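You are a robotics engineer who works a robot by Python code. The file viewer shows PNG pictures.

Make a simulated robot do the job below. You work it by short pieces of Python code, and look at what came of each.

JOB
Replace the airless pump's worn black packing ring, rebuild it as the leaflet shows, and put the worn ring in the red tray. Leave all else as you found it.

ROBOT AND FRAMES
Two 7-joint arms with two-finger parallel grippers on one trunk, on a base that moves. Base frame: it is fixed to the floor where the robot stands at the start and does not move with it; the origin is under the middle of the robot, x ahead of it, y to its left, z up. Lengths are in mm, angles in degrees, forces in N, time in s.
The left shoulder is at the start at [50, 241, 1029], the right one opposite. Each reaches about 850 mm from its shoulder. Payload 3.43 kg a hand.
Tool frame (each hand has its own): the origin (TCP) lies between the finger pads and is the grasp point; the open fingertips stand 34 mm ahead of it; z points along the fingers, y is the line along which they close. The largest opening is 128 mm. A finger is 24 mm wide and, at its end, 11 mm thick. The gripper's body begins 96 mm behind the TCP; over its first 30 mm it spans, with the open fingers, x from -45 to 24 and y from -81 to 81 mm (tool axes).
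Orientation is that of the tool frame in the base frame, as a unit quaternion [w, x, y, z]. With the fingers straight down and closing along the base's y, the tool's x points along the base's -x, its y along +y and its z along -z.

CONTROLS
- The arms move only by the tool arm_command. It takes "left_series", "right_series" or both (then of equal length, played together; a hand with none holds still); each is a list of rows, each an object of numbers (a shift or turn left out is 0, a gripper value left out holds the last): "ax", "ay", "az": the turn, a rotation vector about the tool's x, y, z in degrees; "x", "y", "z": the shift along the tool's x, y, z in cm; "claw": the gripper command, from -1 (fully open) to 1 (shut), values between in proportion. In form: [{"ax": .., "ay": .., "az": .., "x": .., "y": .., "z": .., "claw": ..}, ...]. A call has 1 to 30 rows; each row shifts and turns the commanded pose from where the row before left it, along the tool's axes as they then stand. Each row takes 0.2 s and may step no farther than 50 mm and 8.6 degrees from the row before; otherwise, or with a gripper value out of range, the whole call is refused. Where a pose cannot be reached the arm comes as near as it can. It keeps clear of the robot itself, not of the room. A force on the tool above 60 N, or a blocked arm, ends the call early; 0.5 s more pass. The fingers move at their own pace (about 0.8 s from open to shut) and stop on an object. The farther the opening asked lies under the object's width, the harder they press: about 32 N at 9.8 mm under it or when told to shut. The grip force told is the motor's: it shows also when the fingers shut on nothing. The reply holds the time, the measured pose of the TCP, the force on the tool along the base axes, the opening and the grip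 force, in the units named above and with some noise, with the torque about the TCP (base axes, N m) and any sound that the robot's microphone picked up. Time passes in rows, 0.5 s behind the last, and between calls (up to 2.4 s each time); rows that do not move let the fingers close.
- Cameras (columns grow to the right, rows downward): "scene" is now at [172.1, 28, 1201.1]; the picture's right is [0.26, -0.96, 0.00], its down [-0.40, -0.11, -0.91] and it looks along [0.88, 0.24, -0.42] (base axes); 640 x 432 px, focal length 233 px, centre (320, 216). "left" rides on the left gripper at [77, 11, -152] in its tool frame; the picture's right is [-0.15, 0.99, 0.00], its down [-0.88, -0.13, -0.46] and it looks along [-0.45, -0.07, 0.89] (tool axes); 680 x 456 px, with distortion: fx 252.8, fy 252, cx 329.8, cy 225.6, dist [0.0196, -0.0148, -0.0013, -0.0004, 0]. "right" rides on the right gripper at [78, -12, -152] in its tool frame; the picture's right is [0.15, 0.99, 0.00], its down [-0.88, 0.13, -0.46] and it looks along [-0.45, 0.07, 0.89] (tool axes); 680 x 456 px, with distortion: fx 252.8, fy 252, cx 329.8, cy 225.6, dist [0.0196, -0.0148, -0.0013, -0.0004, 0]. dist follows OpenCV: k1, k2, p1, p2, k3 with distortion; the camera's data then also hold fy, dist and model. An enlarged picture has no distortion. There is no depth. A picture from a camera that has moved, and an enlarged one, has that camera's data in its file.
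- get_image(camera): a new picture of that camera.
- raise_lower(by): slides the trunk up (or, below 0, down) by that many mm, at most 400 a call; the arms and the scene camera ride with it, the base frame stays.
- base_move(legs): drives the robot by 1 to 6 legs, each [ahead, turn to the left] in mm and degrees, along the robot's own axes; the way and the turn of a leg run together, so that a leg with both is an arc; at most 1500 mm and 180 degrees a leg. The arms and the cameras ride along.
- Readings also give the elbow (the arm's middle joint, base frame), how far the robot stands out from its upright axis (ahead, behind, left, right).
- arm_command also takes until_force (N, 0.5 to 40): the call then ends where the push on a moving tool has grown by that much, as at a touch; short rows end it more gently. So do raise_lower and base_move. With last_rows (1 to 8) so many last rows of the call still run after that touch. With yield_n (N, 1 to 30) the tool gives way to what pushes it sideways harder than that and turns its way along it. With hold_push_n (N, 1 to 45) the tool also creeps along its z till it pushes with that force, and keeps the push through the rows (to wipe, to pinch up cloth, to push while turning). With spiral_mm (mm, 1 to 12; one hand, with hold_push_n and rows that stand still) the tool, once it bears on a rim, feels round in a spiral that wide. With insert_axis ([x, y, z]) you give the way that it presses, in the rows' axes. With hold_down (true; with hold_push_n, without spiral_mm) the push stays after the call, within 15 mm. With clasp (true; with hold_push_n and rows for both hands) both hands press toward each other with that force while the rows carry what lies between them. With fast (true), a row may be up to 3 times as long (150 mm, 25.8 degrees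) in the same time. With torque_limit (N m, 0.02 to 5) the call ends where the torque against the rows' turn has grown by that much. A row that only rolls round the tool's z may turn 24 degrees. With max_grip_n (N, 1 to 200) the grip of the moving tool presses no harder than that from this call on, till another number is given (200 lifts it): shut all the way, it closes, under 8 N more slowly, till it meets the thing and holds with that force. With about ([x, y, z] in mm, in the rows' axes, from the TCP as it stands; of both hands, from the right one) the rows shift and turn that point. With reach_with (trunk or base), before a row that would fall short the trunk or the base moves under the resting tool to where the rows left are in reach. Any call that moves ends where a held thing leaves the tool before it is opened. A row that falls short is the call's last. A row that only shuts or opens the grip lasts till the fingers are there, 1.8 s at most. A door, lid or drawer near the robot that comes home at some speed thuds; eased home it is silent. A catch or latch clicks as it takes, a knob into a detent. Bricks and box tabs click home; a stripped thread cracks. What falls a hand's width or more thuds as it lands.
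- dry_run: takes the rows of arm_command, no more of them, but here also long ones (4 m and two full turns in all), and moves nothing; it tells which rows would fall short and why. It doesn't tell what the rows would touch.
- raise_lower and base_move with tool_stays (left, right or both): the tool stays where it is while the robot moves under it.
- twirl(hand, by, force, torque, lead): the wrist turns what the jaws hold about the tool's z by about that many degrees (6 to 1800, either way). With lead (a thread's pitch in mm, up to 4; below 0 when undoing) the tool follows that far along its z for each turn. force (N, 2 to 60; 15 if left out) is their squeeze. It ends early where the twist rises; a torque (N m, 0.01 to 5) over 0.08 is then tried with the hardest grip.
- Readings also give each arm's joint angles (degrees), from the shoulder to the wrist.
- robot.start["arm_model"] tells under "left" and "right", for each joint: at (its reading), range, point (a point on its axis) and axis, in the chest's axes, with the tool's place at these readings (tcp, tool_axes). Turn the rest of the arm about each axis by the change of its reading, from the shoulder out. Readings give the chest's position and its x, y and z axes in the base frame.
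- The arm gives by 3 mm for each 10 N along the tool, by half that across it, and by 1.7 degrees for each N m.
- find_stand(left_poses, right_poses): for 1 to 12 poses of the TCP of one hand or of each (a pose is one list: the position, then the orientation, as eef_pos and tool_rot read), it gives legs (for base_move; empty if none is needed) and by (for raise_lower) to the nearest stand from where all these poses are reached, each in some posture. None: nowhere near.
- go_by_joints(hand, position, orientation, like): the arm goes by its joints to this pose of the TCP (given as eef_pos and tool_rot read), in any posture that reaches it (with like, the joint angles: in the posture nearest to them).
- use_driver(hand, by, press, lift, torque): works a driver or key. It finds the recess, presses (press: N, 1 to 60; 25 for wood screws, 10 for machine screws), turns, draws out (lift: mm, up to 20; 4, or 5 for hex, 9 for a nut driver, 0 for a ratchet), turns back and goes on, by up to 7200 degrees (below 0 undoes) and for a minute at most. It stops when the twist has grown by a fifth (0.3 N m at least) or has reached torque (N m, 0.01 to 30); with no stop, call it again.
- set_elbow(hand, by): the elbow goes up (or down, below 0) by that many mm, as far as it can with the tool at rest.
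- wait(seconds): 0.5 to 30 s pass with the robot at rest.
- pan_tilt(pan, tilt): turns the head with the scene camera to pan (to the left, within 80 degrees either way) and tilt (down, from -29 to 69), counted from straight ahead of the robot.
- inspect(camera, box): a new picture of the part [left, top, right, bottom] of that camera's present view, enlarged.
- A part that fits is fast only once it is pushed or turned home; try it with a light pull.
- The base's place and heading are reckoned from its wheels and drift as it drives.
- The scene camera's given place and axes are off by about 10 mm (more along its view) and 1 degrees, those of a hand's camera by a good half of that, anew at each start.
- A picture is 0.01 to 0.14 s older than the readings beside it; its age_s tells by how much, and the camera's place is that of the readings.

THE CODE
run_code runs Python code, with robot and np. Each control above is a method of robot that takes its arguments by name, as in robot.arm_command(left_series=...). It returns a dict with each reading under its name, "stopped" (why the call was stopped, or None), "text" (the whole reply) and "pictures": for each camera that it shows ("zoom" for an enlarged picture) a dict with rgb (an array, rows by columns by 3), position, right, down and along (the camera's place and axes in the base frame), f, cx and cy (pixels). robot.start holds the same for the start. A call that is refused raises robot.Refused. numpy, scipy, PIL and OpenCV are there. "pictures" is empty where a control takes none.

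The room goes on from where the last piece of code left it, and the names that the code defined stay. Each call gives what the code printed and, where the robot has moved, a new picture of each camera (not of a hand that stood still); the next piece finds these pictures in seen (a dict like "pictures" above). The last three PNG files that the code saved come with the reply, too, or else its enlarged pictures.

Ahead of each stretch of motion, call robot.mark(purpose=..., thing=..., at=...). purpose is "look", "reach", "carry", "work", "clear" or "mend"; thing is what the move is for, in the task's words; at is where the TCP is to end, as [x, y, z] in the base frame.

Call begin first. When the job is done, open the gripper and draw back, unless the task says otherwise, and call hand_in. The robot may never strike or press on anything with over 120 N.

Request:
begin()

```text
The code runs in /workdir/runs/start0.
t: 0.0
left_eef_pos: [383.8, 214.1, 1134.1]
left_tool_rot: [0.0, 0.0, 1.0, -0.001]
left_wrist_force: [-0.1, 0.7, -0.3]
left_ft_torque: [-0.02, -0.04, 0.02]
left_grip_width: 127.8
left_grasp_force: 0.2
left_joint angles: [142.5, 37.6, -100.4, 84.3, 130.7, -115.2, 52.3]
left_elbow: [209.3, 414.3, 1236.9]
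right_eef_pos: [515.2, -122.3, 1096.1]
right_tool_rot: [0.0, 0.0, 1.0, 0.0]
right_wrist_force: [0.6, -0.3, 0.2]
right_ft_torque: [-0.01, 0.01, -0.03]
right_grip_width: 127.7
right_grasp_force: 0.1
right_joint angles: [123.4, 13.0, -90.7, 51.1, -67.5, 115.2, -137.0]
right_elbow: [304.7, -290.4, 1195.4]
trunk travel left (down, up): [-200.0, 201.0]
robot x, y, heading: [1.5, -1.7, -0.0]
stands out: [563.0, 280.0, 483.0, 354.0]
chest position: [0.2, -1.3, 1028.0]
chest axes: [[1.0, 0.0, 0.0], [0.0, 1.0, 0.0], [0.0, 0.0, 1.0]]
head pan, tilt: [15.4, 24.8]
at 0 s; pictures: scene, right, left
```

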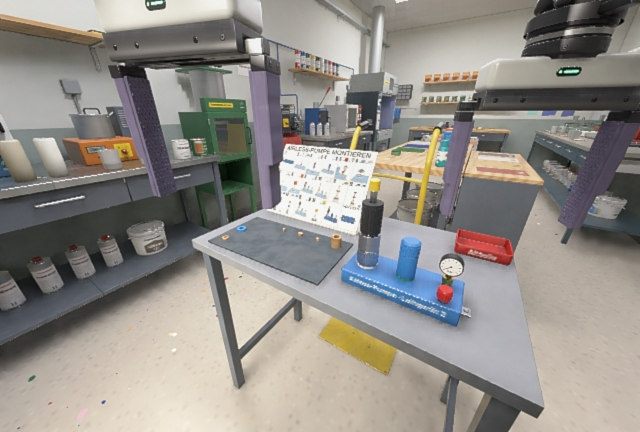

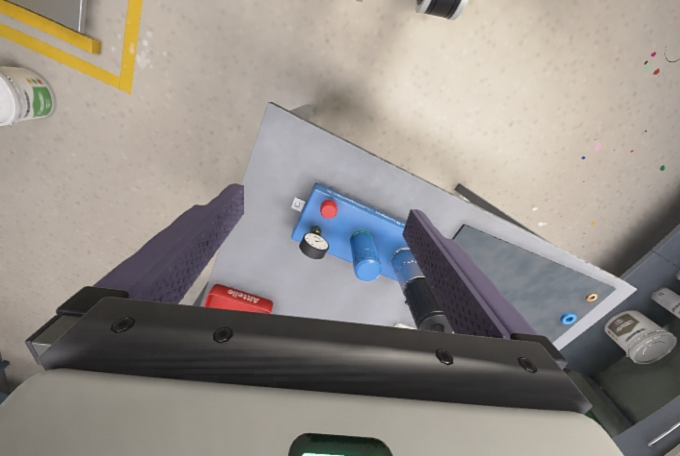

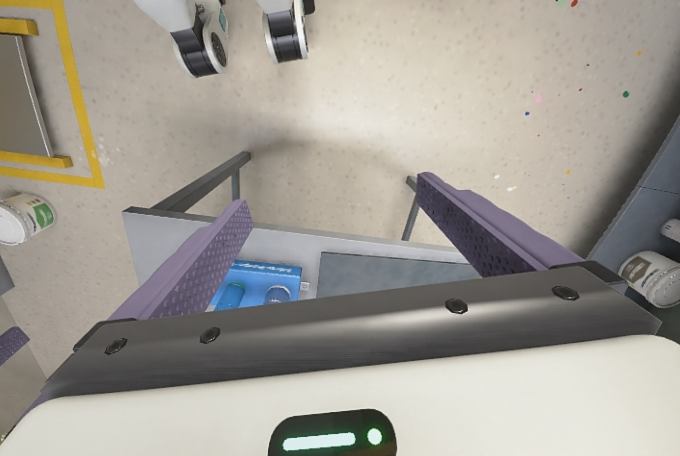

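```python
print(robot.start.keys())
from PIL import Image
def save(p,name):
    Image.fromarray(np.asarray(p['rgb']).astype(np.uint8)).save(name)
r=robot.inspect(camera='scene',box=[270,135,390,235]); 
print(r['text'])
save(r['pictures']['zoom'],'z1.png')
r=robot.inspect(camera='scene',box=[200,205,370,295]); save(r['pictures']['zoom'],'z2.png')
r=robot.inspect(camera='scene',box=[330,165,520,335]); save(r['pictures']['zoom'],'z3.png')
print({k:v for k,v in r['pictures']['zoom'].items() if k!='rgb'}, r['pictures']['zoom']['rgb'].shape)
print(robot.start['arm_model'])
```

```text
dict_keys(['stopped', 'text', 't', 'left_eef_pos', 'left_tool_rot', 'left_wrist_force', 'left_ft_torque', 'left_grip_width', 'left_grasp_force', 'left_joint angles', 'left_elbow', 'right_eef_pos', 'right_tool_rot', 'right_wrist_force', 'right_ft_torque', 'right_grip_width', 'right_grasp_force', 'right_joint angles', 'right_elbow', 'trunk travel left (down, up)', 'robot x, y, heading', 'stands out', 'chest position', 'chest axes', 'head pan, tilt', 'pictures', 'arm_model'])
4.32 times; it has an f, cx and cy of its own
{'position': array([ 172.1,   28. , 1201.1]), 'right': array([ 0.2649, -0.9643,  0.    ]), 'down': array([-0.4046, -0.1111, -0.9077]), 'along': array([ 0.8753,  0.2404, -0.4196]), 'f': 592.4, 'cx': 53.2, 'cy': 129.6, 'age_s': 0.036} (432, 640, 3)
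{'left': {'at': [142.45, 37.63, -100.43, 84.32, 130.67, -115.17, 52.26], 'range': [[-66.0, 170.0], [-23.0, 147.0], [-147.0, 147.0], [2.0, 144.0], [-164.0, 164.0], [-115.0, 115.0], [-172.0, 172.0]], 'point': [[50.0, 176.8, 0.0], [50.0, 241.2, 0.0], [94.9, 297.9, 58.4], [209.8, 414.9, 202.0], [271.7, 360.0, 254.6], [384.8, 214.2, 341.5], [384.8, 214.1, 286.5]], 'axis': [[0.0, -1.0, 0.0], [-0.7928, 0.0, 0.6094], [-0.4826, -0.6106, -0.6279], [0.7123, 0.1434, -0.687], [-0.5548, 0.7146, -0.4261], [-0.7903, -0.6128, 0.0014], [0.0005, 0.0015, 1.0]], 'slides': [False, False, False, False, False, False, False], 'tcp': [384.7, 213.8, 105.5], 'tool_axes': [[-1.0, -0.0008, 0.0005], [-0.0008, 1.0, -0.0015], [-0.0005, -0.0015, -1.0]]}, 'right': {'at': [123.42, 13.0, -90.72, 51.11, -67.46, 115.16, -137.03], 'range': [[-66.0, 170.0], [-23.0, 147.0], [-147.0, 147.0], [2.0, 144.0], [-164.0, 164.0], [-115.0, 115.0], [-172.0, 172.0]], 'point': [[50.0, -176.7, 0.0], [50.0, -241.1, 0.0], [125.6, -262.1, 49.9], [306.0, -291.4, 168.6], [379.8, -247.9, 216.4], [514.8, -122.0, 303.1], [514.8, -122.0, 248.1]], 'axis': [[0.0, -1.0, 0.0], [0.5508, 0.0, -0.8346], [0.8132, -0.225, 0.5367], [-0.5484, 0.0123, 0.8361], [0.6621, 0.6171, 0.4252], [-0.6819, 0.7314, 0.0004], [-0.0002, 0.0003, -1.0]], 'slides': [False, False, False, False, False, False, False], 'tcp': [514.8, -122.0, 67.1], 'tool_axes': [[-1.0, -0.0004, 0.0002], [-0.0004, 1.0, 0.0003], [-0.0002, 0.0003, -1.0]]}}
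at 0 s; pictures: z1.png, z2.png, z3.png
```

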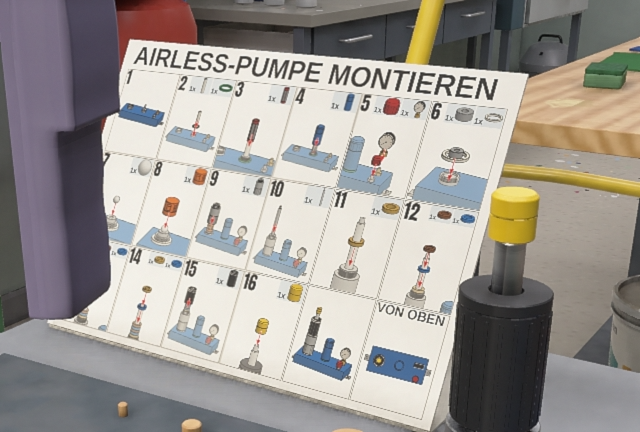

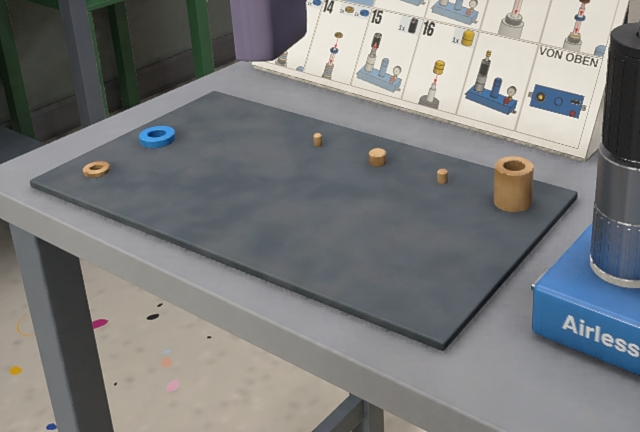

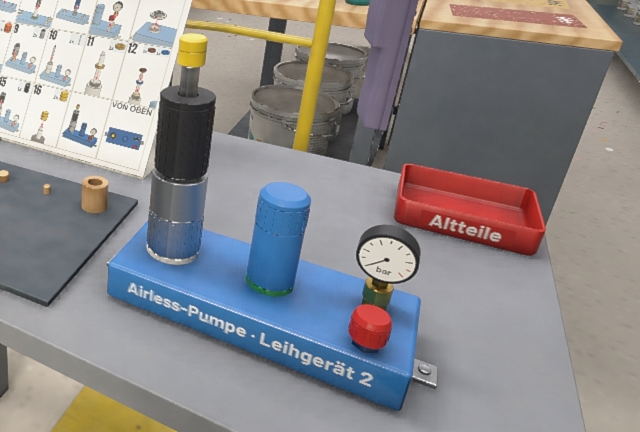

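```python
def zoom(cam,box,name,scale=1):
    r=robot.inspect(camera=cam,box=[float(b) for b in box]); p=r['pictures']['zoom']
    im=Image.fromarray(np.asarray(p['rgb']).astype(np.uint8))
    if scale!=1: im=im.resize((int(im.width*scale),int(im.height*scale)),Image.LANCZOS)
    im.save(name); return p
zoom('scene',[275,182,335,222],'z1.png',2)
zoom('scene',[315,170,375,210],'z2.png',2)
zoom('scene',[280,148,370,208],'z3.png',2);
```

```text
at 0 s; pictures: z1.png, z2.png, z3.png
```

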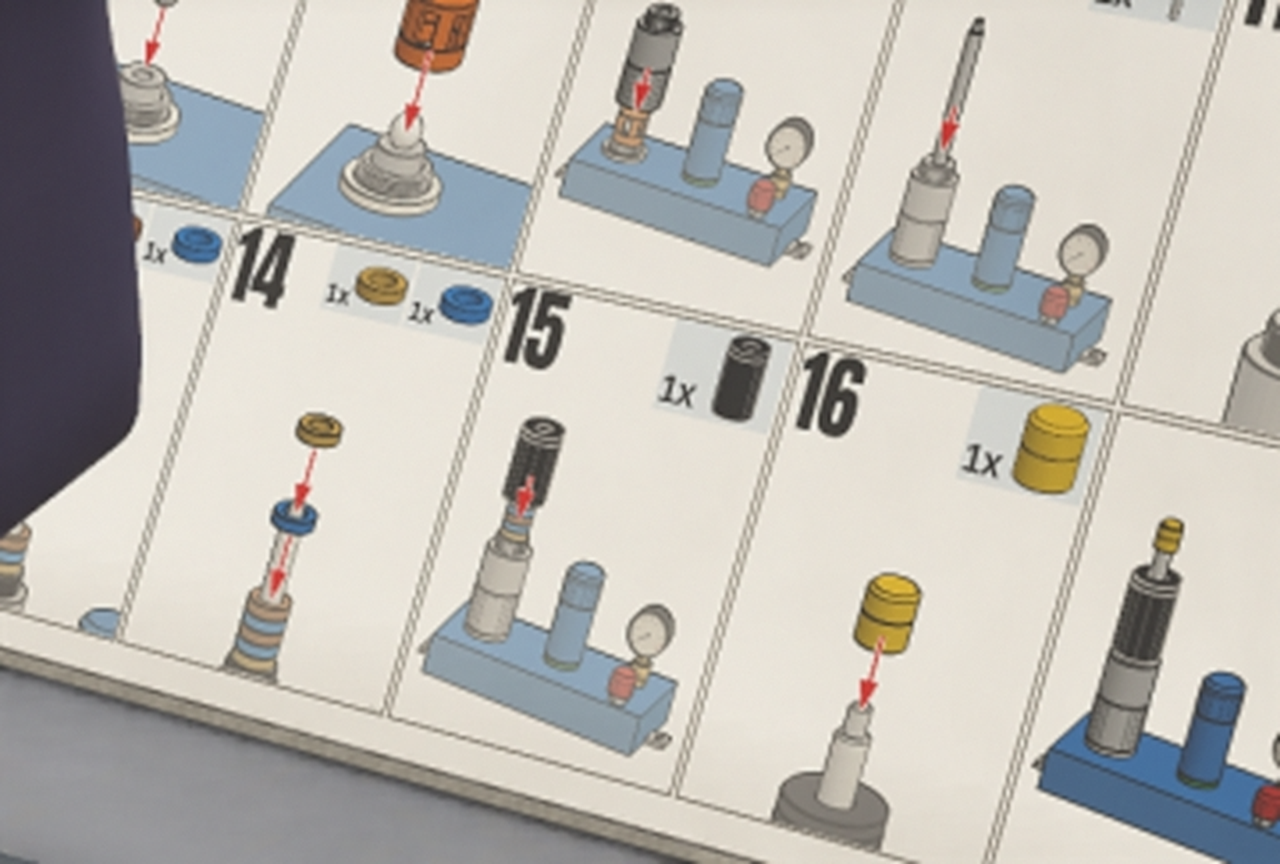

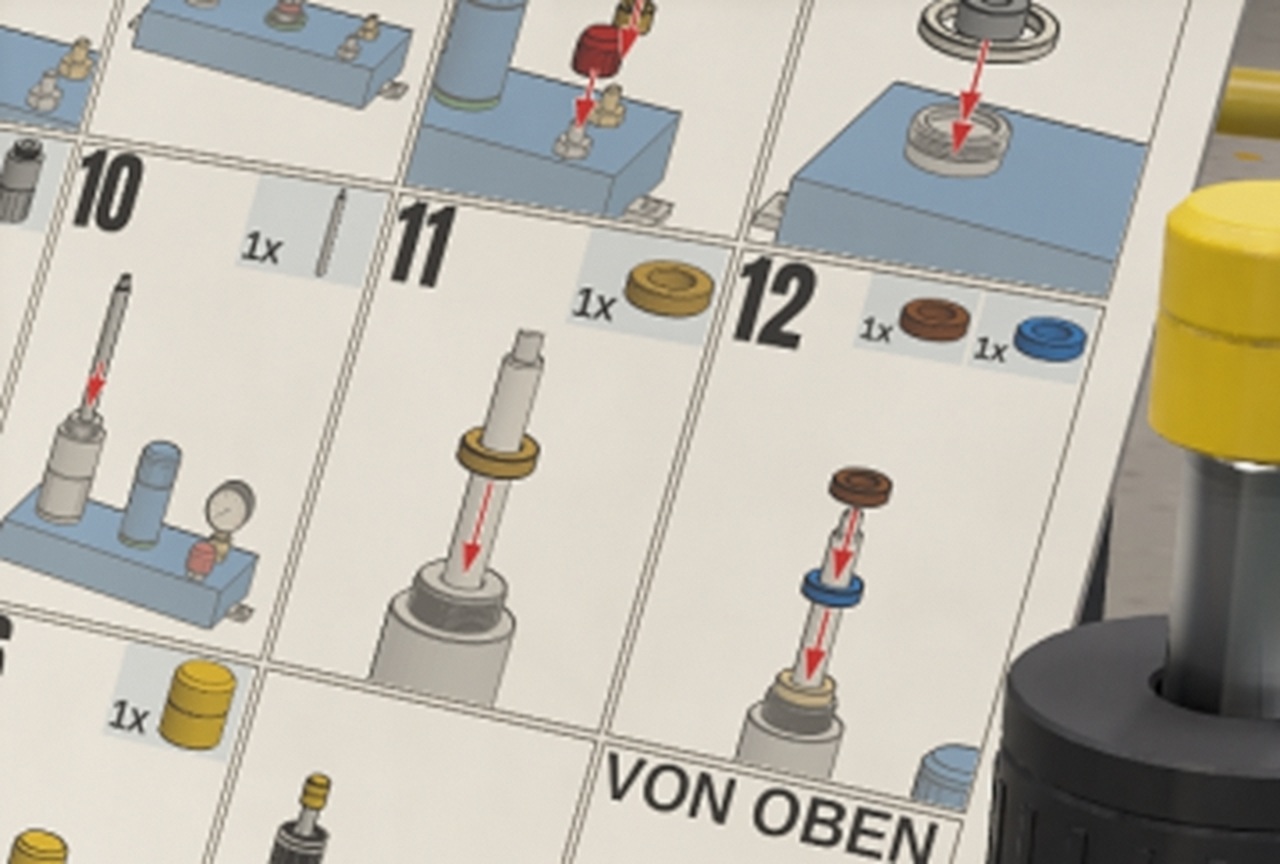

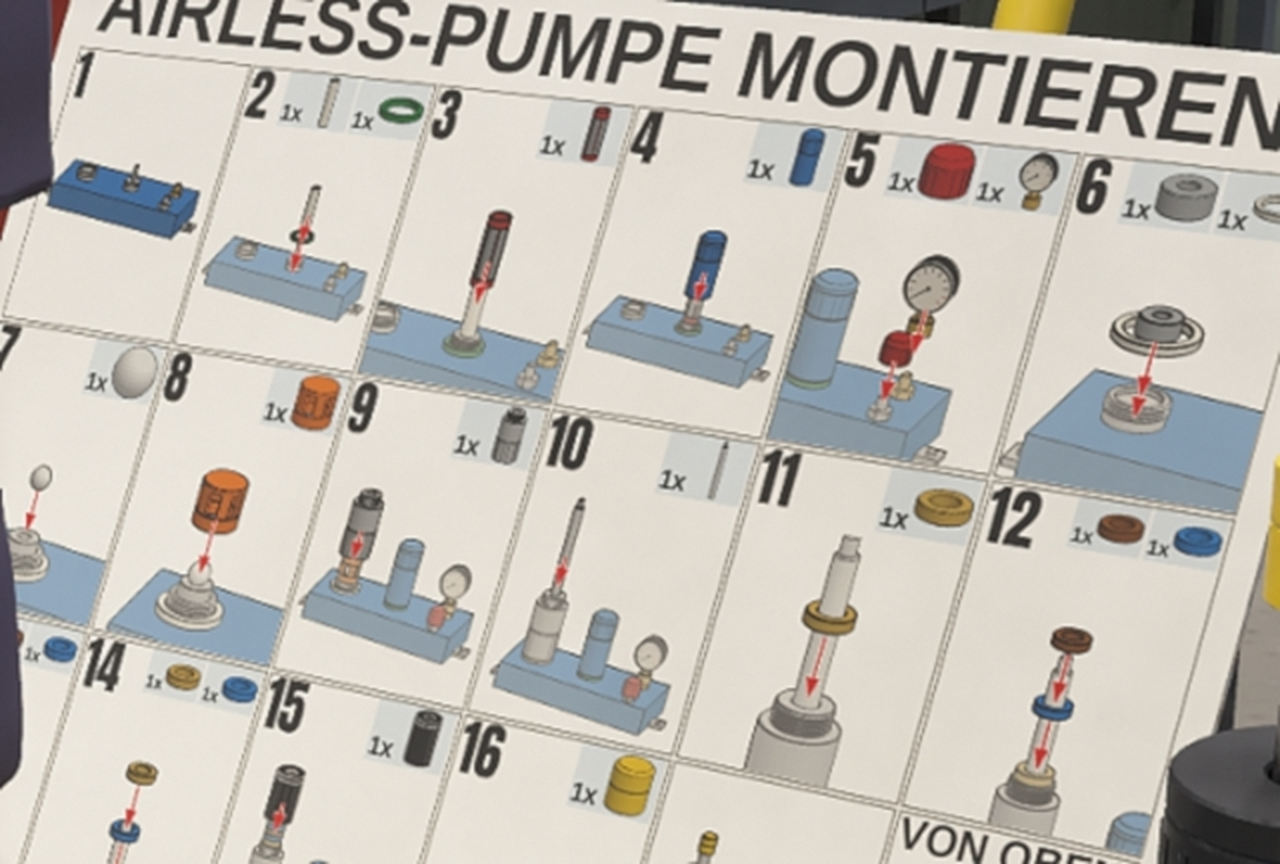

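```python
import cv2
from scipy.spatial.transform import Rotation as Rot
S=robot.start['pictures']
for k in S: print(k,{a:b for a,b in S[k].items() if a!='rgb'})
zs=zoom('scene',[335,170,405,275],'z1.png',2)
zr=zoom('right',[370,230,490,340],'z2.png',2)
zl=zoom('left',[215,245,335,325],'z3.png',2)
for p in (zs,zr,zl): print({a:b for a,b in p.items() if a!='rgb'},p['rgb'].shape)
```

```text
scene {'position': array([ 172.1,   28. , 1201.1]), 'right': array([ 0.2649, -0.9643,  0.    ]), 'down': array([-0.4046, -0.1111, -0.9077]), 'along': array([ 0.8753,  0.2404, -0.4196]), 'f': 233.1, 'cx': 320.0, 'cy': 216.0, 'age_s': 0.036}
right {'position': array([ 437.5, -133.8, 1248. ]), 'right': array([-1.461e-01,  9.893e-01, -7.000e-04]), 'down': array([0.8812, 0.1306, 0.4543]), 'along': array([ 0.4496,  0.0658, -0.8908]), 'f': 252.8, 'cx': 329.8, 'cy': 225.6, 'fy': 252.0, 'dist': array([ 0.0196, -0.0148, -0.0013, -0.0004,  0.    ]), 'model': 'radial', 'age_s': 0.035}
left {'position': array([ 306.8,  226.4, 1284.9]), 'right': array([ 0.1457,  0.9893, -0.0017]), 'down': array([ 0.8807, -0.1289,  0.4558]), 'along': array([ 0.4507, -0.0679, -0.8901]), 'f': 252.8, 'cx': 329.8, 'cy': 225.6, 'fy': 252.0, 'dist': array([ 0.0196, -0.0148, -0.0013, -0.0004,  0.    ]), 'model': 'radial', 'age_s': 0.051}
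{'position': array([ 172.1,   28. , 1201.1]), 'right': array([ 0.2649, -0.9643,  0.    ]), 'down': array([-0.4046, -0.1111, -0.9077]), 'along': array([ 0.8753,  0.2404, -0.4196]), 'f': 959.1, 'cx': 114.3, 'cy': 189.3, 'age_s': 0.036} (432, 640, 3)
{'position': array([ 437.5, -133.8, 1248. ]), 'right': array([-1.461e-01,  9.893e-01, -7.000e-04]), 'down': array([0.8812, 0.1306, 0.4543]), 'along': array([ 0.4496,  0.0658, -0.8908]), 'f': 1045.2, 'cx': -72.9, 'cy': -18.4, 'age_s': 0.035} (455, 680, 3)
{'position': array([ 306.8,  226.4, 1284.9]), 'right': array([ 0.1457,  0.9893, -0.0017]), 'down': array([ 0.8807, -0.1289,  0.4558]), 'along': array([ 0.4507, -0.0679, -0.8901]), 'f': 1437.5, 'cx': 650.4, 'cy': -111.0, 'age_s': 0.051} (455, 680, 3)
at 0 s; pictures: z1.png, z2.png, z3.png
```

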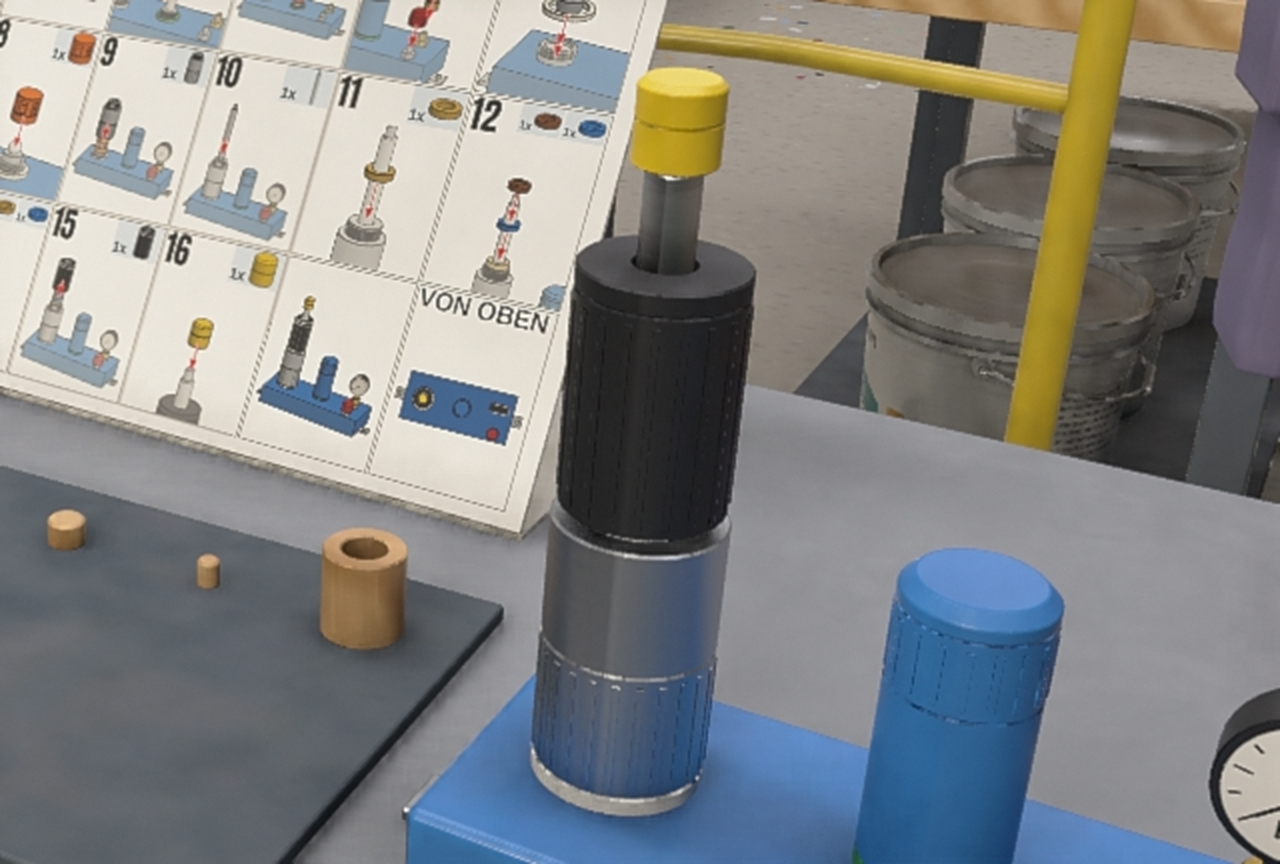

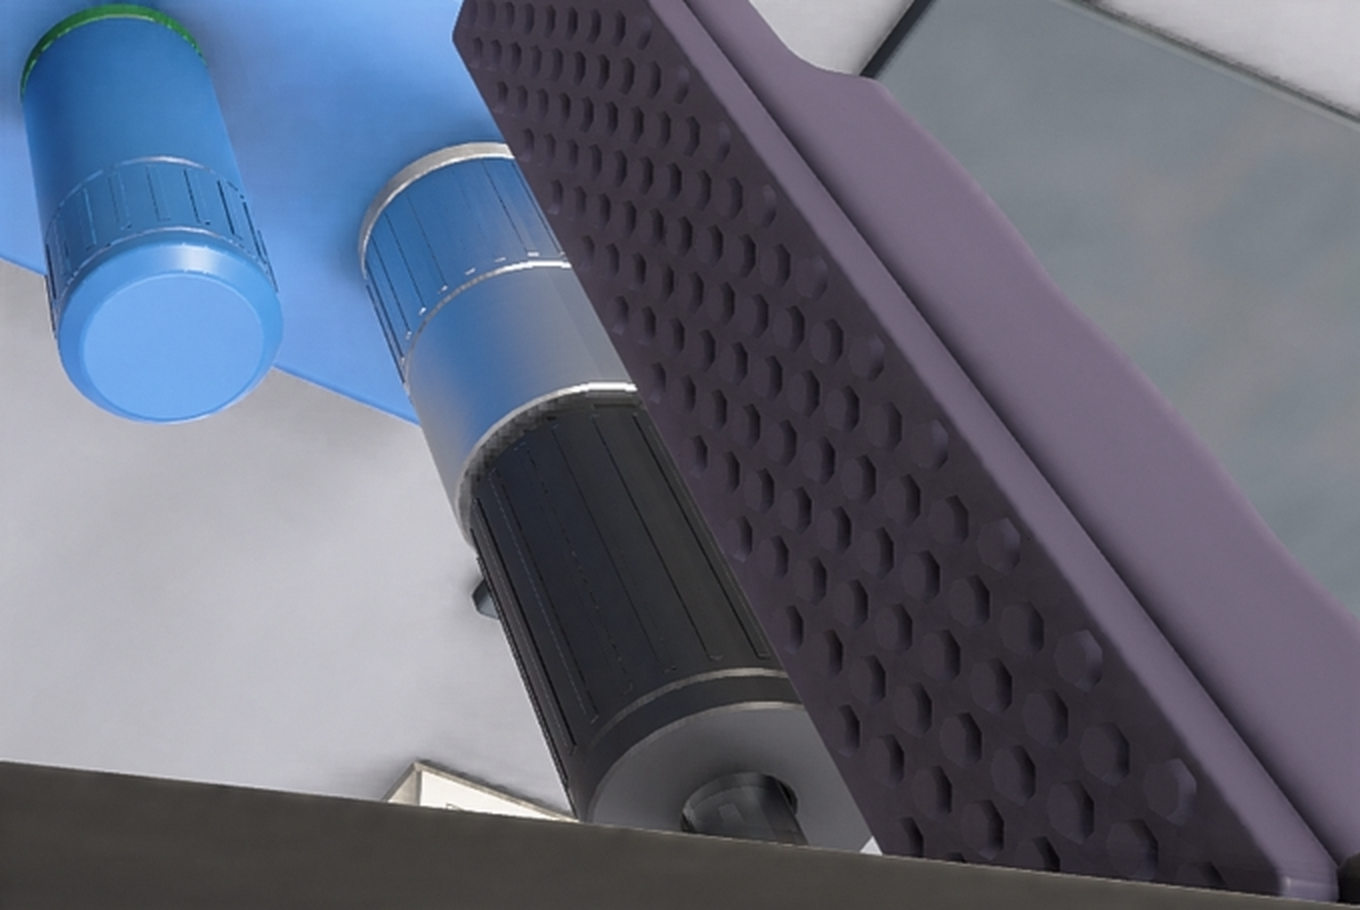

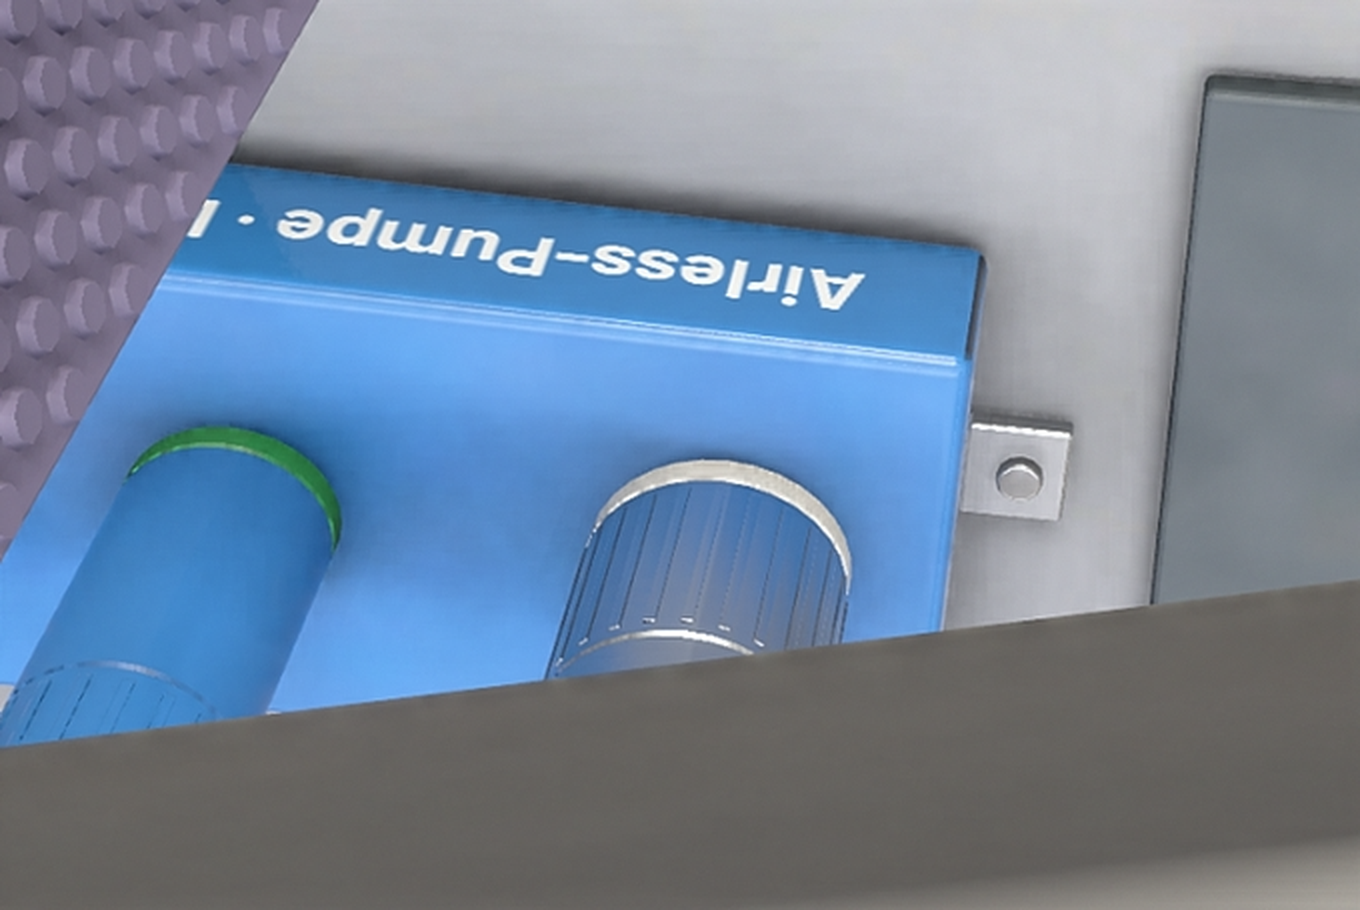

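```python
def ray(p,u,v):
    if 'dist' in p and p.get('dist') is not None and np.any(np.asarray(p['dist'])!=0):
        K=np.array([[p['f'],0,p['cx']],[0,p.get('fy',p['f']),p['cy']],[0,0,1.]])
        x,y=cv2.undistortPoints(np.array([[[u,v]]],float),K,np.asarray(p['dist'],float))[0,0]
    else:
        x=(u-p['cx'])/p['f']; y=(v-p['cy'])/p.get('fy',p['f'])
    d=x*np.asarray(p['right'])+y*np.asarray(p['down'])+np.asarray(p['along'])
    return np.asarray(p['position'],float),d/np.linalg.norm(d)
def tri(*rays):
    A=np.zeros((3,3));b=np.zeros(3)
    for o,d in rays:
        M=np.eye(3)-np.outer(d,d);A+=M;b+=M@o
    X=np.linalg.solve(A,b)
    return X.round(1),[round(float(np.linalg.norm(np.cross(X-o,d))),1) for o,d in rays]
def onz(p,u,v,z):
    o,d=ray(p,u,v); return (o+d*(z-o[2])/d[2]).round(1)
def proj(p,X):
    X=np.atleast_2d(np.asarray(X,float))-np.asarray(p['position'])
    c=np.stack([X@p['right'],X@p['down'],X@p['along']],1)
    if 'dist' in p and p.get('dist') is not None:
        K=np.array([[p['f'],0,p['cx']],[0,p.get('fy',p['f']),p['cy']],[0,0,1.]])
        return cv2.projectPoints(c,np.zeros(3),np.zeros(3),K,np.asarray(p['dist'],float))[0][:,0]
    return np.stack([p['cx']+p['f']*c[:,0]/c[:,2],p['cy']+p['f']*c[:,1]/c[:,2]],1)
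print('filter top',tri(ray(zs,979/2,583/2),ray(zr,171/2,345/2)))
print('sleeve top',tri(ray(zs,666/2,266/2),ray(zr,740/2,812/2)))
print('table corner near right',tri(ray(S['scene'],543,406),ray(S['right'],271,102),ray(S['left'],122,211)))
print('table corner near left',tri(ray(S['scene'],192,240),ray(S['right'],636,289)))
print('mat corner',tri(ray(S['scene'],318,283),ray(S['right'],465,224),ray(S['left'],321,252)))
print('blue ring',tri(ray(S['scene'],241.3,228.3),ray(S['right'],569,318)))
print('tan ring',tri(ray(S['scene'],225.3,237.6),ray(S['right'],591.6,297)))
print('cyl base', tri(ray(zs,616/2,760/2),ray(zl,720/2,570/2),ray(zr,480/2,245/2)))
zm=zoom('scene',[215,215,265,248],'z1.png',2)
zm2=zoom('right',[545,280,615,335],'z2.png',2)
zm3=zoom('scene',[275,218,350,258],'z3.png',2)
```

```text
filter top (array([661.6, -45.6, 934.9]), [5.1, 5.1])
sleeve top (array([ 687.1,   44.8, 1007.7]), [3.8, 3.8])
table corner near right (array([ 454.7, -232.7,  799.5]), [9.1, 8.7, 1.8])
table corner near left (array([734.7, 648.4, 782.6]), [0.9, 0.9])
mat corner (array([618.3, 158.8, 800.8]), [3.2, 3.5, 2.2])
blue ring (array([827. , 508.3, 802. ]), [1.4, 1.4])
tan ring (array([761.5, 530.6, 796.3]), [1.8, 1.8])
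cyl base (array([694.2,  48.1, 837.1]), [7.1, 1.6, 5.7])
at 0 s; pictures: z1.png, z2.png, z3.png
```

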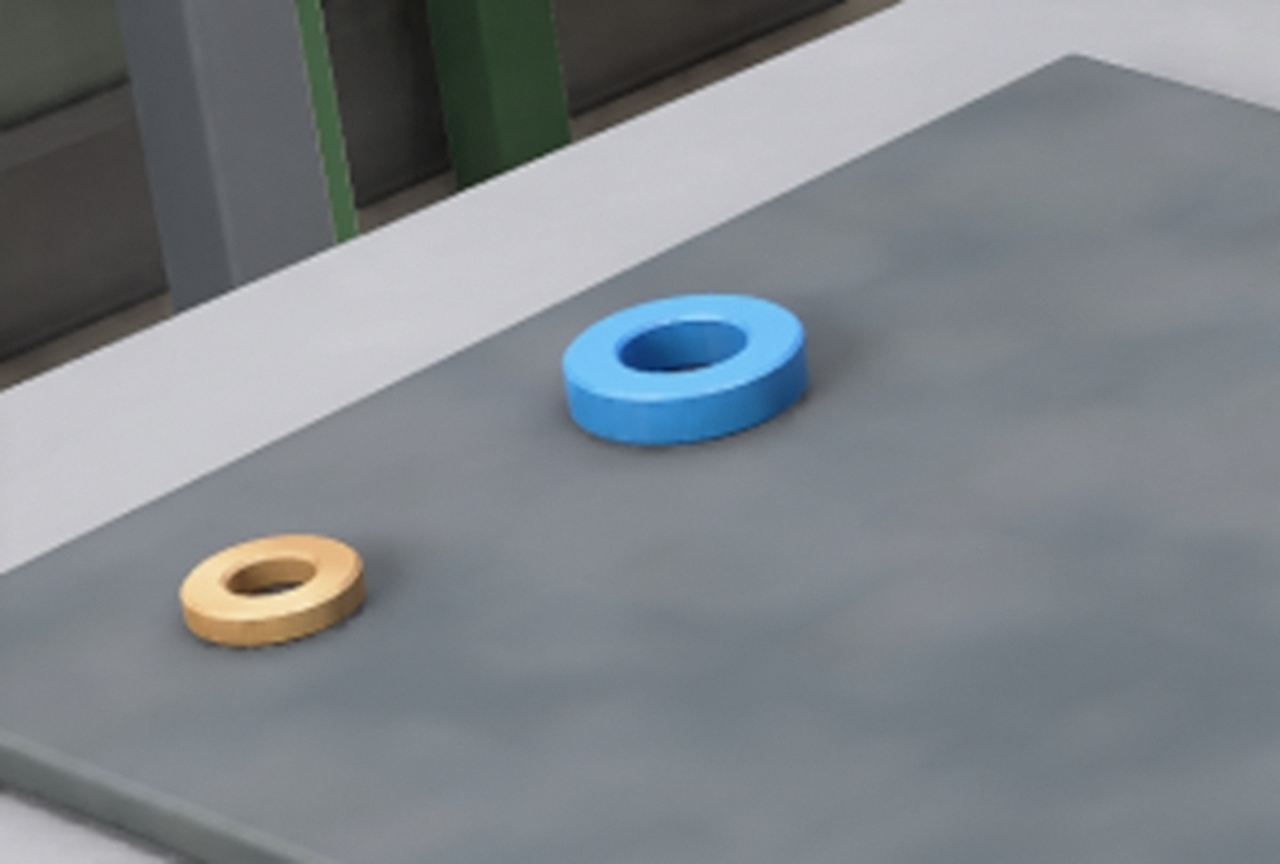

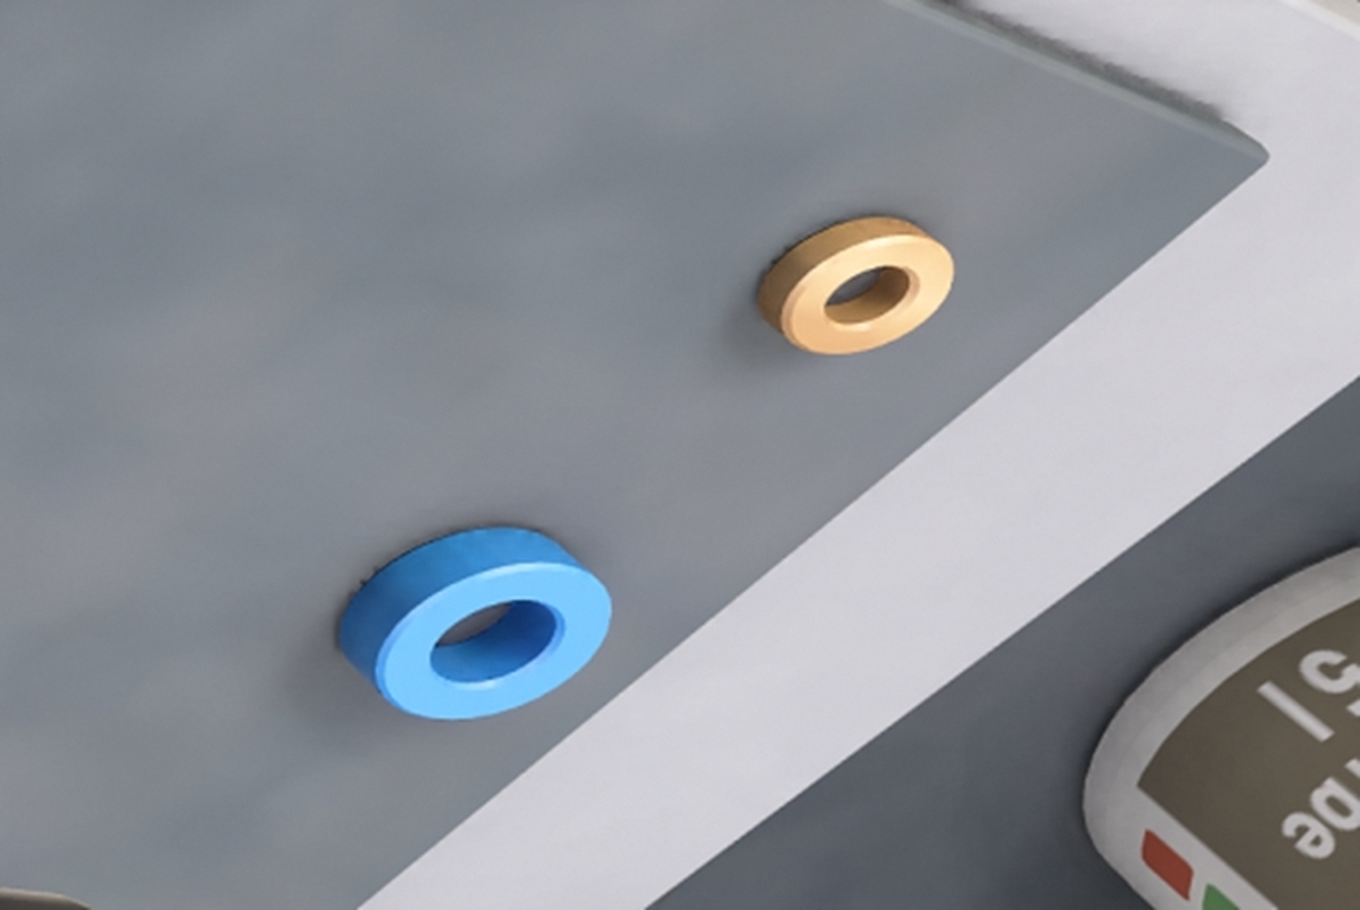

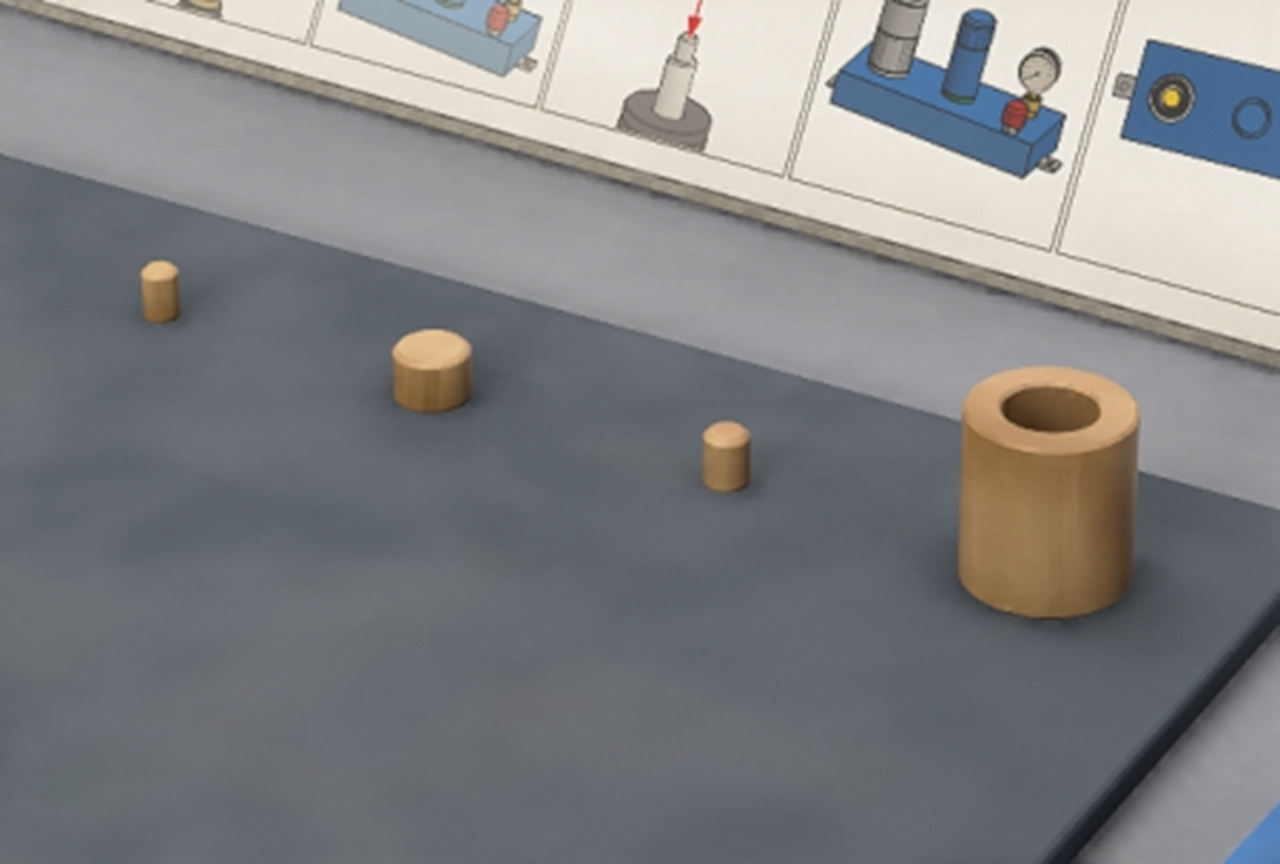

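```python
sc=S['scene']
for n,(u,v,z) in dict(trayA=(457,231,822),trayB=(509,238,822),trayC=(514,257,822),trayD=(455,243,822),trayBotC=(511,265,792),trayBotD=(455,252,792),leafBR=(353,235,792),tube=(336.3,247,796),peg1=(317.5,241.5,796),peg2=(300.3,237,796),peg3=(284.3,232,796),matNL=(208,242,796),matFL=(257,217.5,796),matFR=(353,244,796),matNR=(318,283,796),tabNR=(543,406,792),tabNL=(192,240,792),tabFL=(263,209,792),tabFR=(513,253,792)).items():
    print(n,onz(sc,u,v,z))
print('tray via right',onz(S['right'],213,284,822),onz(S['right'],272,300,822))
print('wheels',[onz(S['left'],u,v,60) for u,v in [(205,75),(288,60)]],onz(S['right'],440,18,60))
print('legs',onz(S['left'],237,200,0),onz(sc,238,387,0),onz(sc,298,320,0))
Qd=[0,0,1,0]
r=robot.find_stand(left_poses=[[688,46,1150]+Qd,[688,46,960]+Qd,[827,508,830]+Qd,[690,250,830]+Qd],right_poses=[[688,46,1120]+Qd,[688,46,960]+Qd,[750,-270,840]+Qd])
print(r['text'])
```

```text
trayA [ 969.1 -236.5  822. ]
trayB [ 961.3 -386.1  822. ]
trayC [ 842.7 -352.7  822. ]
trayD [ 881.4 -211.1  822. ]
trayBotC [ 847.2 -356.1  792. ]
trayBotD [ 878.2 -217.   792. ]
leafBR [901.3 106.6 792. ]
tube [801.9 146.6 796. ]
peg1 [818.7 214.3 796. ]
peg2 [831.8 280.  796. ]
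peg3 [850.4 347.8 796. ]
matNL [718.8 565.7 796. ]
matFL [934.9 504.4 796. ]
matFR [834.4  97.4 796. ]
matNR [622.6 157.  796. ]
tabNR [ 454.  -244.6  792. ]
tabNL [720.8 632.8 792. ]
tabFL [1029.9  528.   792. ]
tabFR [ 919.9 -389.8  792. ]
tray via right [ 828.3 -328.6  822. ] [ 855.7 -202.2  822. ]
wheels [array([ 156.8, -276.3,   60. ]), array([155.1,  75.6,  60. ])] [124.  230.9  60. ]
legs [ 730.3 -346.1    0. ] [709.1 579.2   0. ] [1147.7  438.5    0. ]
legs: [[0.0, 21.8], [403.9, 0.0], [0.0, -21.8]]
by: 200.0
at 0 s; pictures: scene
```

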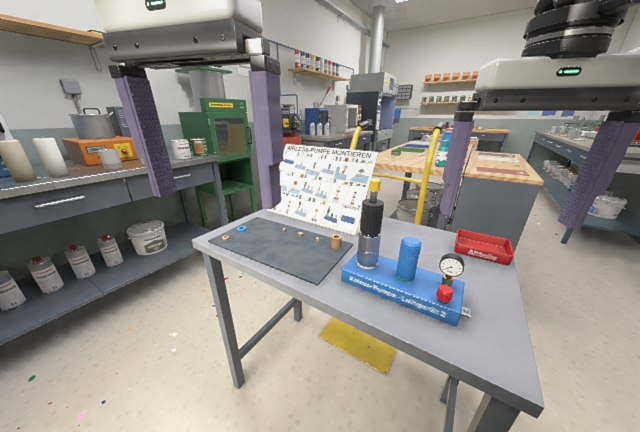

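```python
L=S['left'];Rr=S['right']
print('leg NR foot',onz(L,248,156,0),' leg NL foot',onz(L,412,180,0),onz(Rr,460,187,0))
print('trayD',tri(ray(sc,455,243),ray(Rr,272,300)),'trayC',tri(ray(sc,514,257),ray(Rr,213,284)))
zoom('left',[130,0,340,110],'z1.png',1.5)
zoom('right',[330,0,520,60],'z2.png',1.5)
zoom('scene',[440,215,530,275],'z3.png',1.5);
```

```text
leg NR foot [ 511.5 -218.3    0. ]  leg NL foot [754.8 591.2   0. ] [750.2 585.3   0. ]
trayD (array([ 832.5, -196.6,  847.1]), [2.0, 2.0]) trayC (array([ 799.7, -321.2,  848.9]), [6.2, 6.2])
at 0 s; pictures: z1.png, z2.png, z3.png
```

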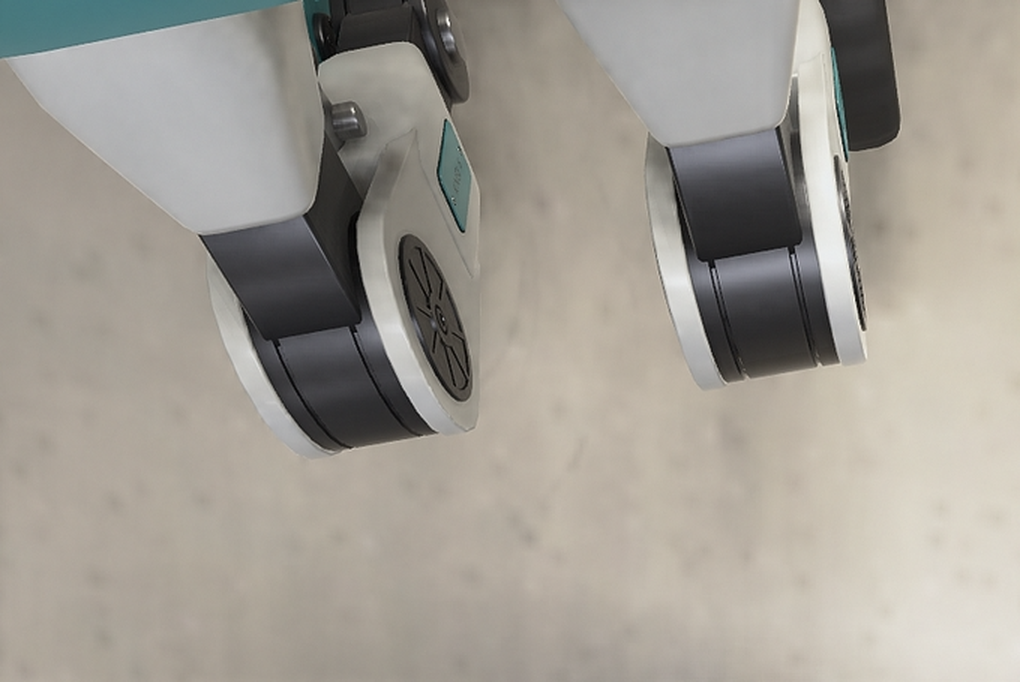

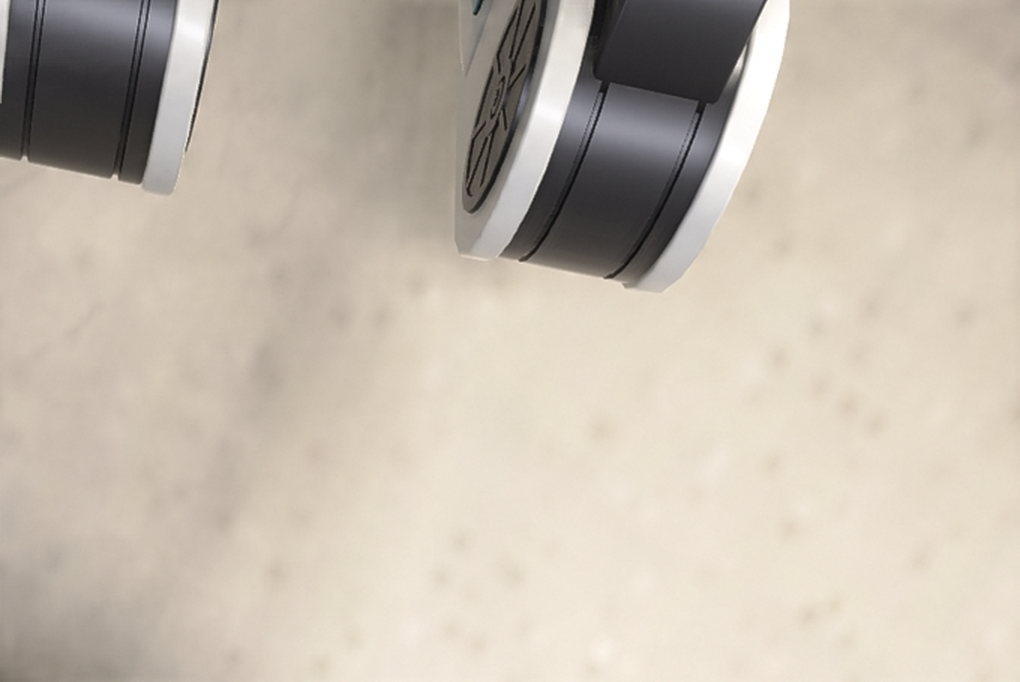

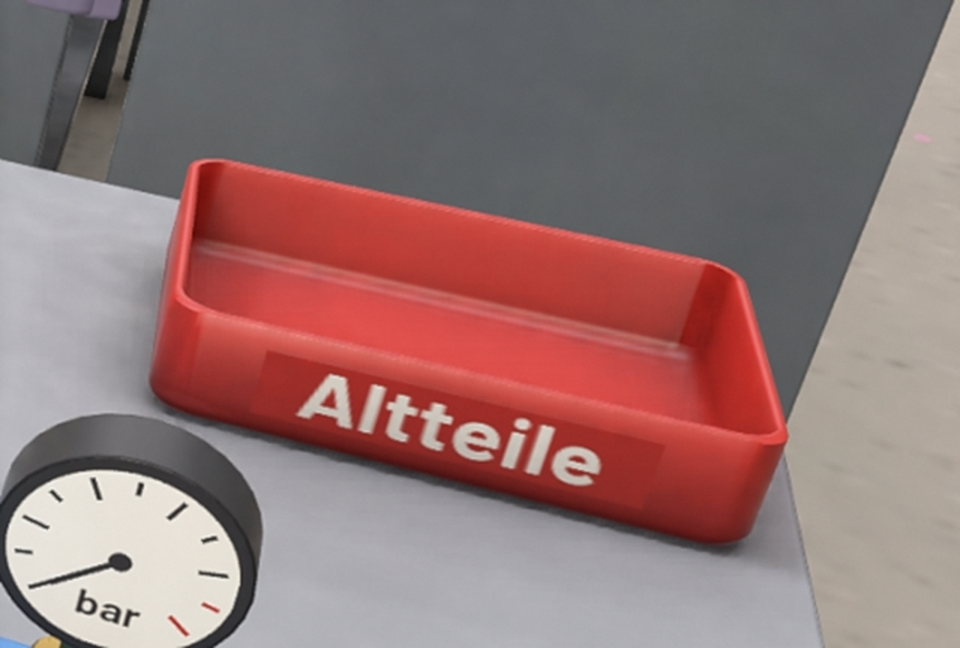

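```python
def sim(legs,x=1.5,y=-1.7,h=0):
    for a,t in legs:
        tr=np.radians(t); c=a*(np.sinc(tr/2/np.pi)); d=np.radians(h)+tr/2
        x+=c*np.cos(d);y+=c*np.sin(d);h+=t
    return x,y,h
legs=[[60,44],[255,-44],[0,-4]]
legs=[[50,48],[270,-52]]
print(sim(legs))
def show(r,keys=None):
    for k in ['stopped','t','left_eef_pos','left_tool_rot','left_wrist_force','left_ft_torque','left_grip_width','left_grasp_force','left_joint angles','right_eef_pos','right_tool_rot','right_wrist_force','right_ft_torque','right_grip_width','right_grasp_force','right_joint angles','chest position','robot x, y, heading']:
        if k in r and (keys is None or not k.startswith(('left','right')) or k.startswith(keys)): print(k,r[k])
robot.mark(purpose='reach',thing='airless pump',at=[690,46,1150])
r=robot.raise_lower(by=190); print(r['text'])
r=robot.base_move(legs=legs); print(r['text'])
r=robot.pan_tilt(pan=0,tilt=52); print(r['text'])
```

```text
(np.float64(287.6891449153721), np.float64(115.7553805943397), -4)
t: 2.9
left_eef_pos: [383.9, 213.7, 1324.1]
left_tool_rot: [-0.001, -0.001, 1.0, -0.001]
left_wrist_force: [-0.2, 0.2, 0.2]
left_ft_torque: [-0.02, 0.01, 0.02]
left_grip_width: 127.8
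left_grasp_force: 0.1
left_joint angles: [142.3, 37.7, -100.4, 84.6, 130.6, -115.1, 52.4]
left_elbow: [210.8, 414.3, 1418.7]
right_eef_pos: [515.2, -121.6, 1284.9]
right_tool_rot: [0.0, 0.0, 1.0, 0.0]
right_wrist_force: [0.1, 0.2, 0.7]
right_ft_torque: [-0.01, -0.04, 0.0]
right_grip_width: 127.7
right_grasp_force: 0.0
right_joint angles: [123.4, 13.0, -91.0, 51.1, -67.3, 115.0, -137.1]
right_elbow: [303.4, -289.9, 1387.2]
trunk travel left (down, up): [-390.0, 11.0]
robot x, y, heading: [1.5, -1.7, -0.0]
stands out: [564.0, 280.0, 483.0, 354.0]
chest position: [0.8, 0.0, 1219.1]
chest axes: [[1.0, 0.0, -0.0001], [0.0, 1.0, 0.0], [0.0001, 0.0, 1.0]]
head pan, tilt: [15.4, 24.8]
t: 7.9
left_eef_pos: [686.2, 291.5, 1323.7]
left_tool_rot: [0.0, 0.049, 0.999, 0.0]
left_wrist_force: [-0.1, 0.4, -0.1]
left_ft_torque: [-0.02, 0.03, -0.06]
left_grip_width: 127.8
left_grasp_force: 0.1
left_joint angles: [142.3, 37.6, -100.2, 84.1, 130.5, -115.3, 52.2]
left_elbow: [532.7, 508.5, 1421.4]
right_eef_pos: [784.5, -56.3, 1286.2]
right_tool_rot: [0.001, 0.049, 0.999, 0.0]
right_wrist_force: [-0.3, 0.4, 0.3]
right_ft_torque: [-0.05, -0.01, 0.01]
right_grip_width: 127.7
right_grasp_force: 0.0
right_joint angles: [123.5, 13.0, -90.9, 50.9, -67.3, 115.1, -137.2]
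right_elbow: [557.7, -203.0, 1388.9]
trunk travel left (down, up): [-390.0, 11.0]
robot x, y, heading: [283.7, 112.9, -5.6]
stands out: [563.0, 280.0, 483.0, 353.0]
chest position: [282.7, 115.9, 1218.6]
chest axes: [[0.9953, -0.0972, 0.0003], [0.0972, 0.9953, -0.0003], [-0.0003, 0.0003, 1.0]]
head pan, tilt: [15.4, 24.8]
t: 9.3
left_eef_pos: [687.3, 290.0, 1324.4]
left_tool_rot: [0.0, 0.05, 0.999, 0.0]
left_wrist_force: [-0.6, -0.3, -0.4]
left_ft_torque: [0.01, 0.0, 0.03]
left_grip_width: 127.8
left_grasp_force: 0.1
left_joint angles: [142.3, 37.6, -100.2, 84.2, 130.5, -115.3, 52.3]
left_elbow: [533.1, 510.5, 1421.0]
right_eef_pos: [785.0, -56.7, 1286.1]
right_tool_rot: [0.001, 0.049, 0.999, 0.0]
right_wrist_force: [-0.4, 0.5, 0.2]
right_ft_torque: [0.01, 0.03, 0.02]
right_grip_width: 127.7
right_grasp_force: 0.1
right_joint angles: [123.5, 13.0, -90.9, 50.9, -67.4, 115.1, -137.2]
right_elbow: [557.7, -203.0, 1388.9]
trunk travel left (down, up): [-390.0, 11.0]
robot x, y, heading: [284.0, 112.9, -5.6]
stands out: [563.0, 280.0, 482.0, 354.0]
chest position: [283.3, 115.5, 1218.1]
chest axes: [[0.9952, -0.0976, 0.0], [0.0976, 0.9952, 0.0], [0.0, 0.0, 1.0]]
head pan, tilt: [0.1, 52.1]
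at 9 s; pictures: scene, right, left
```

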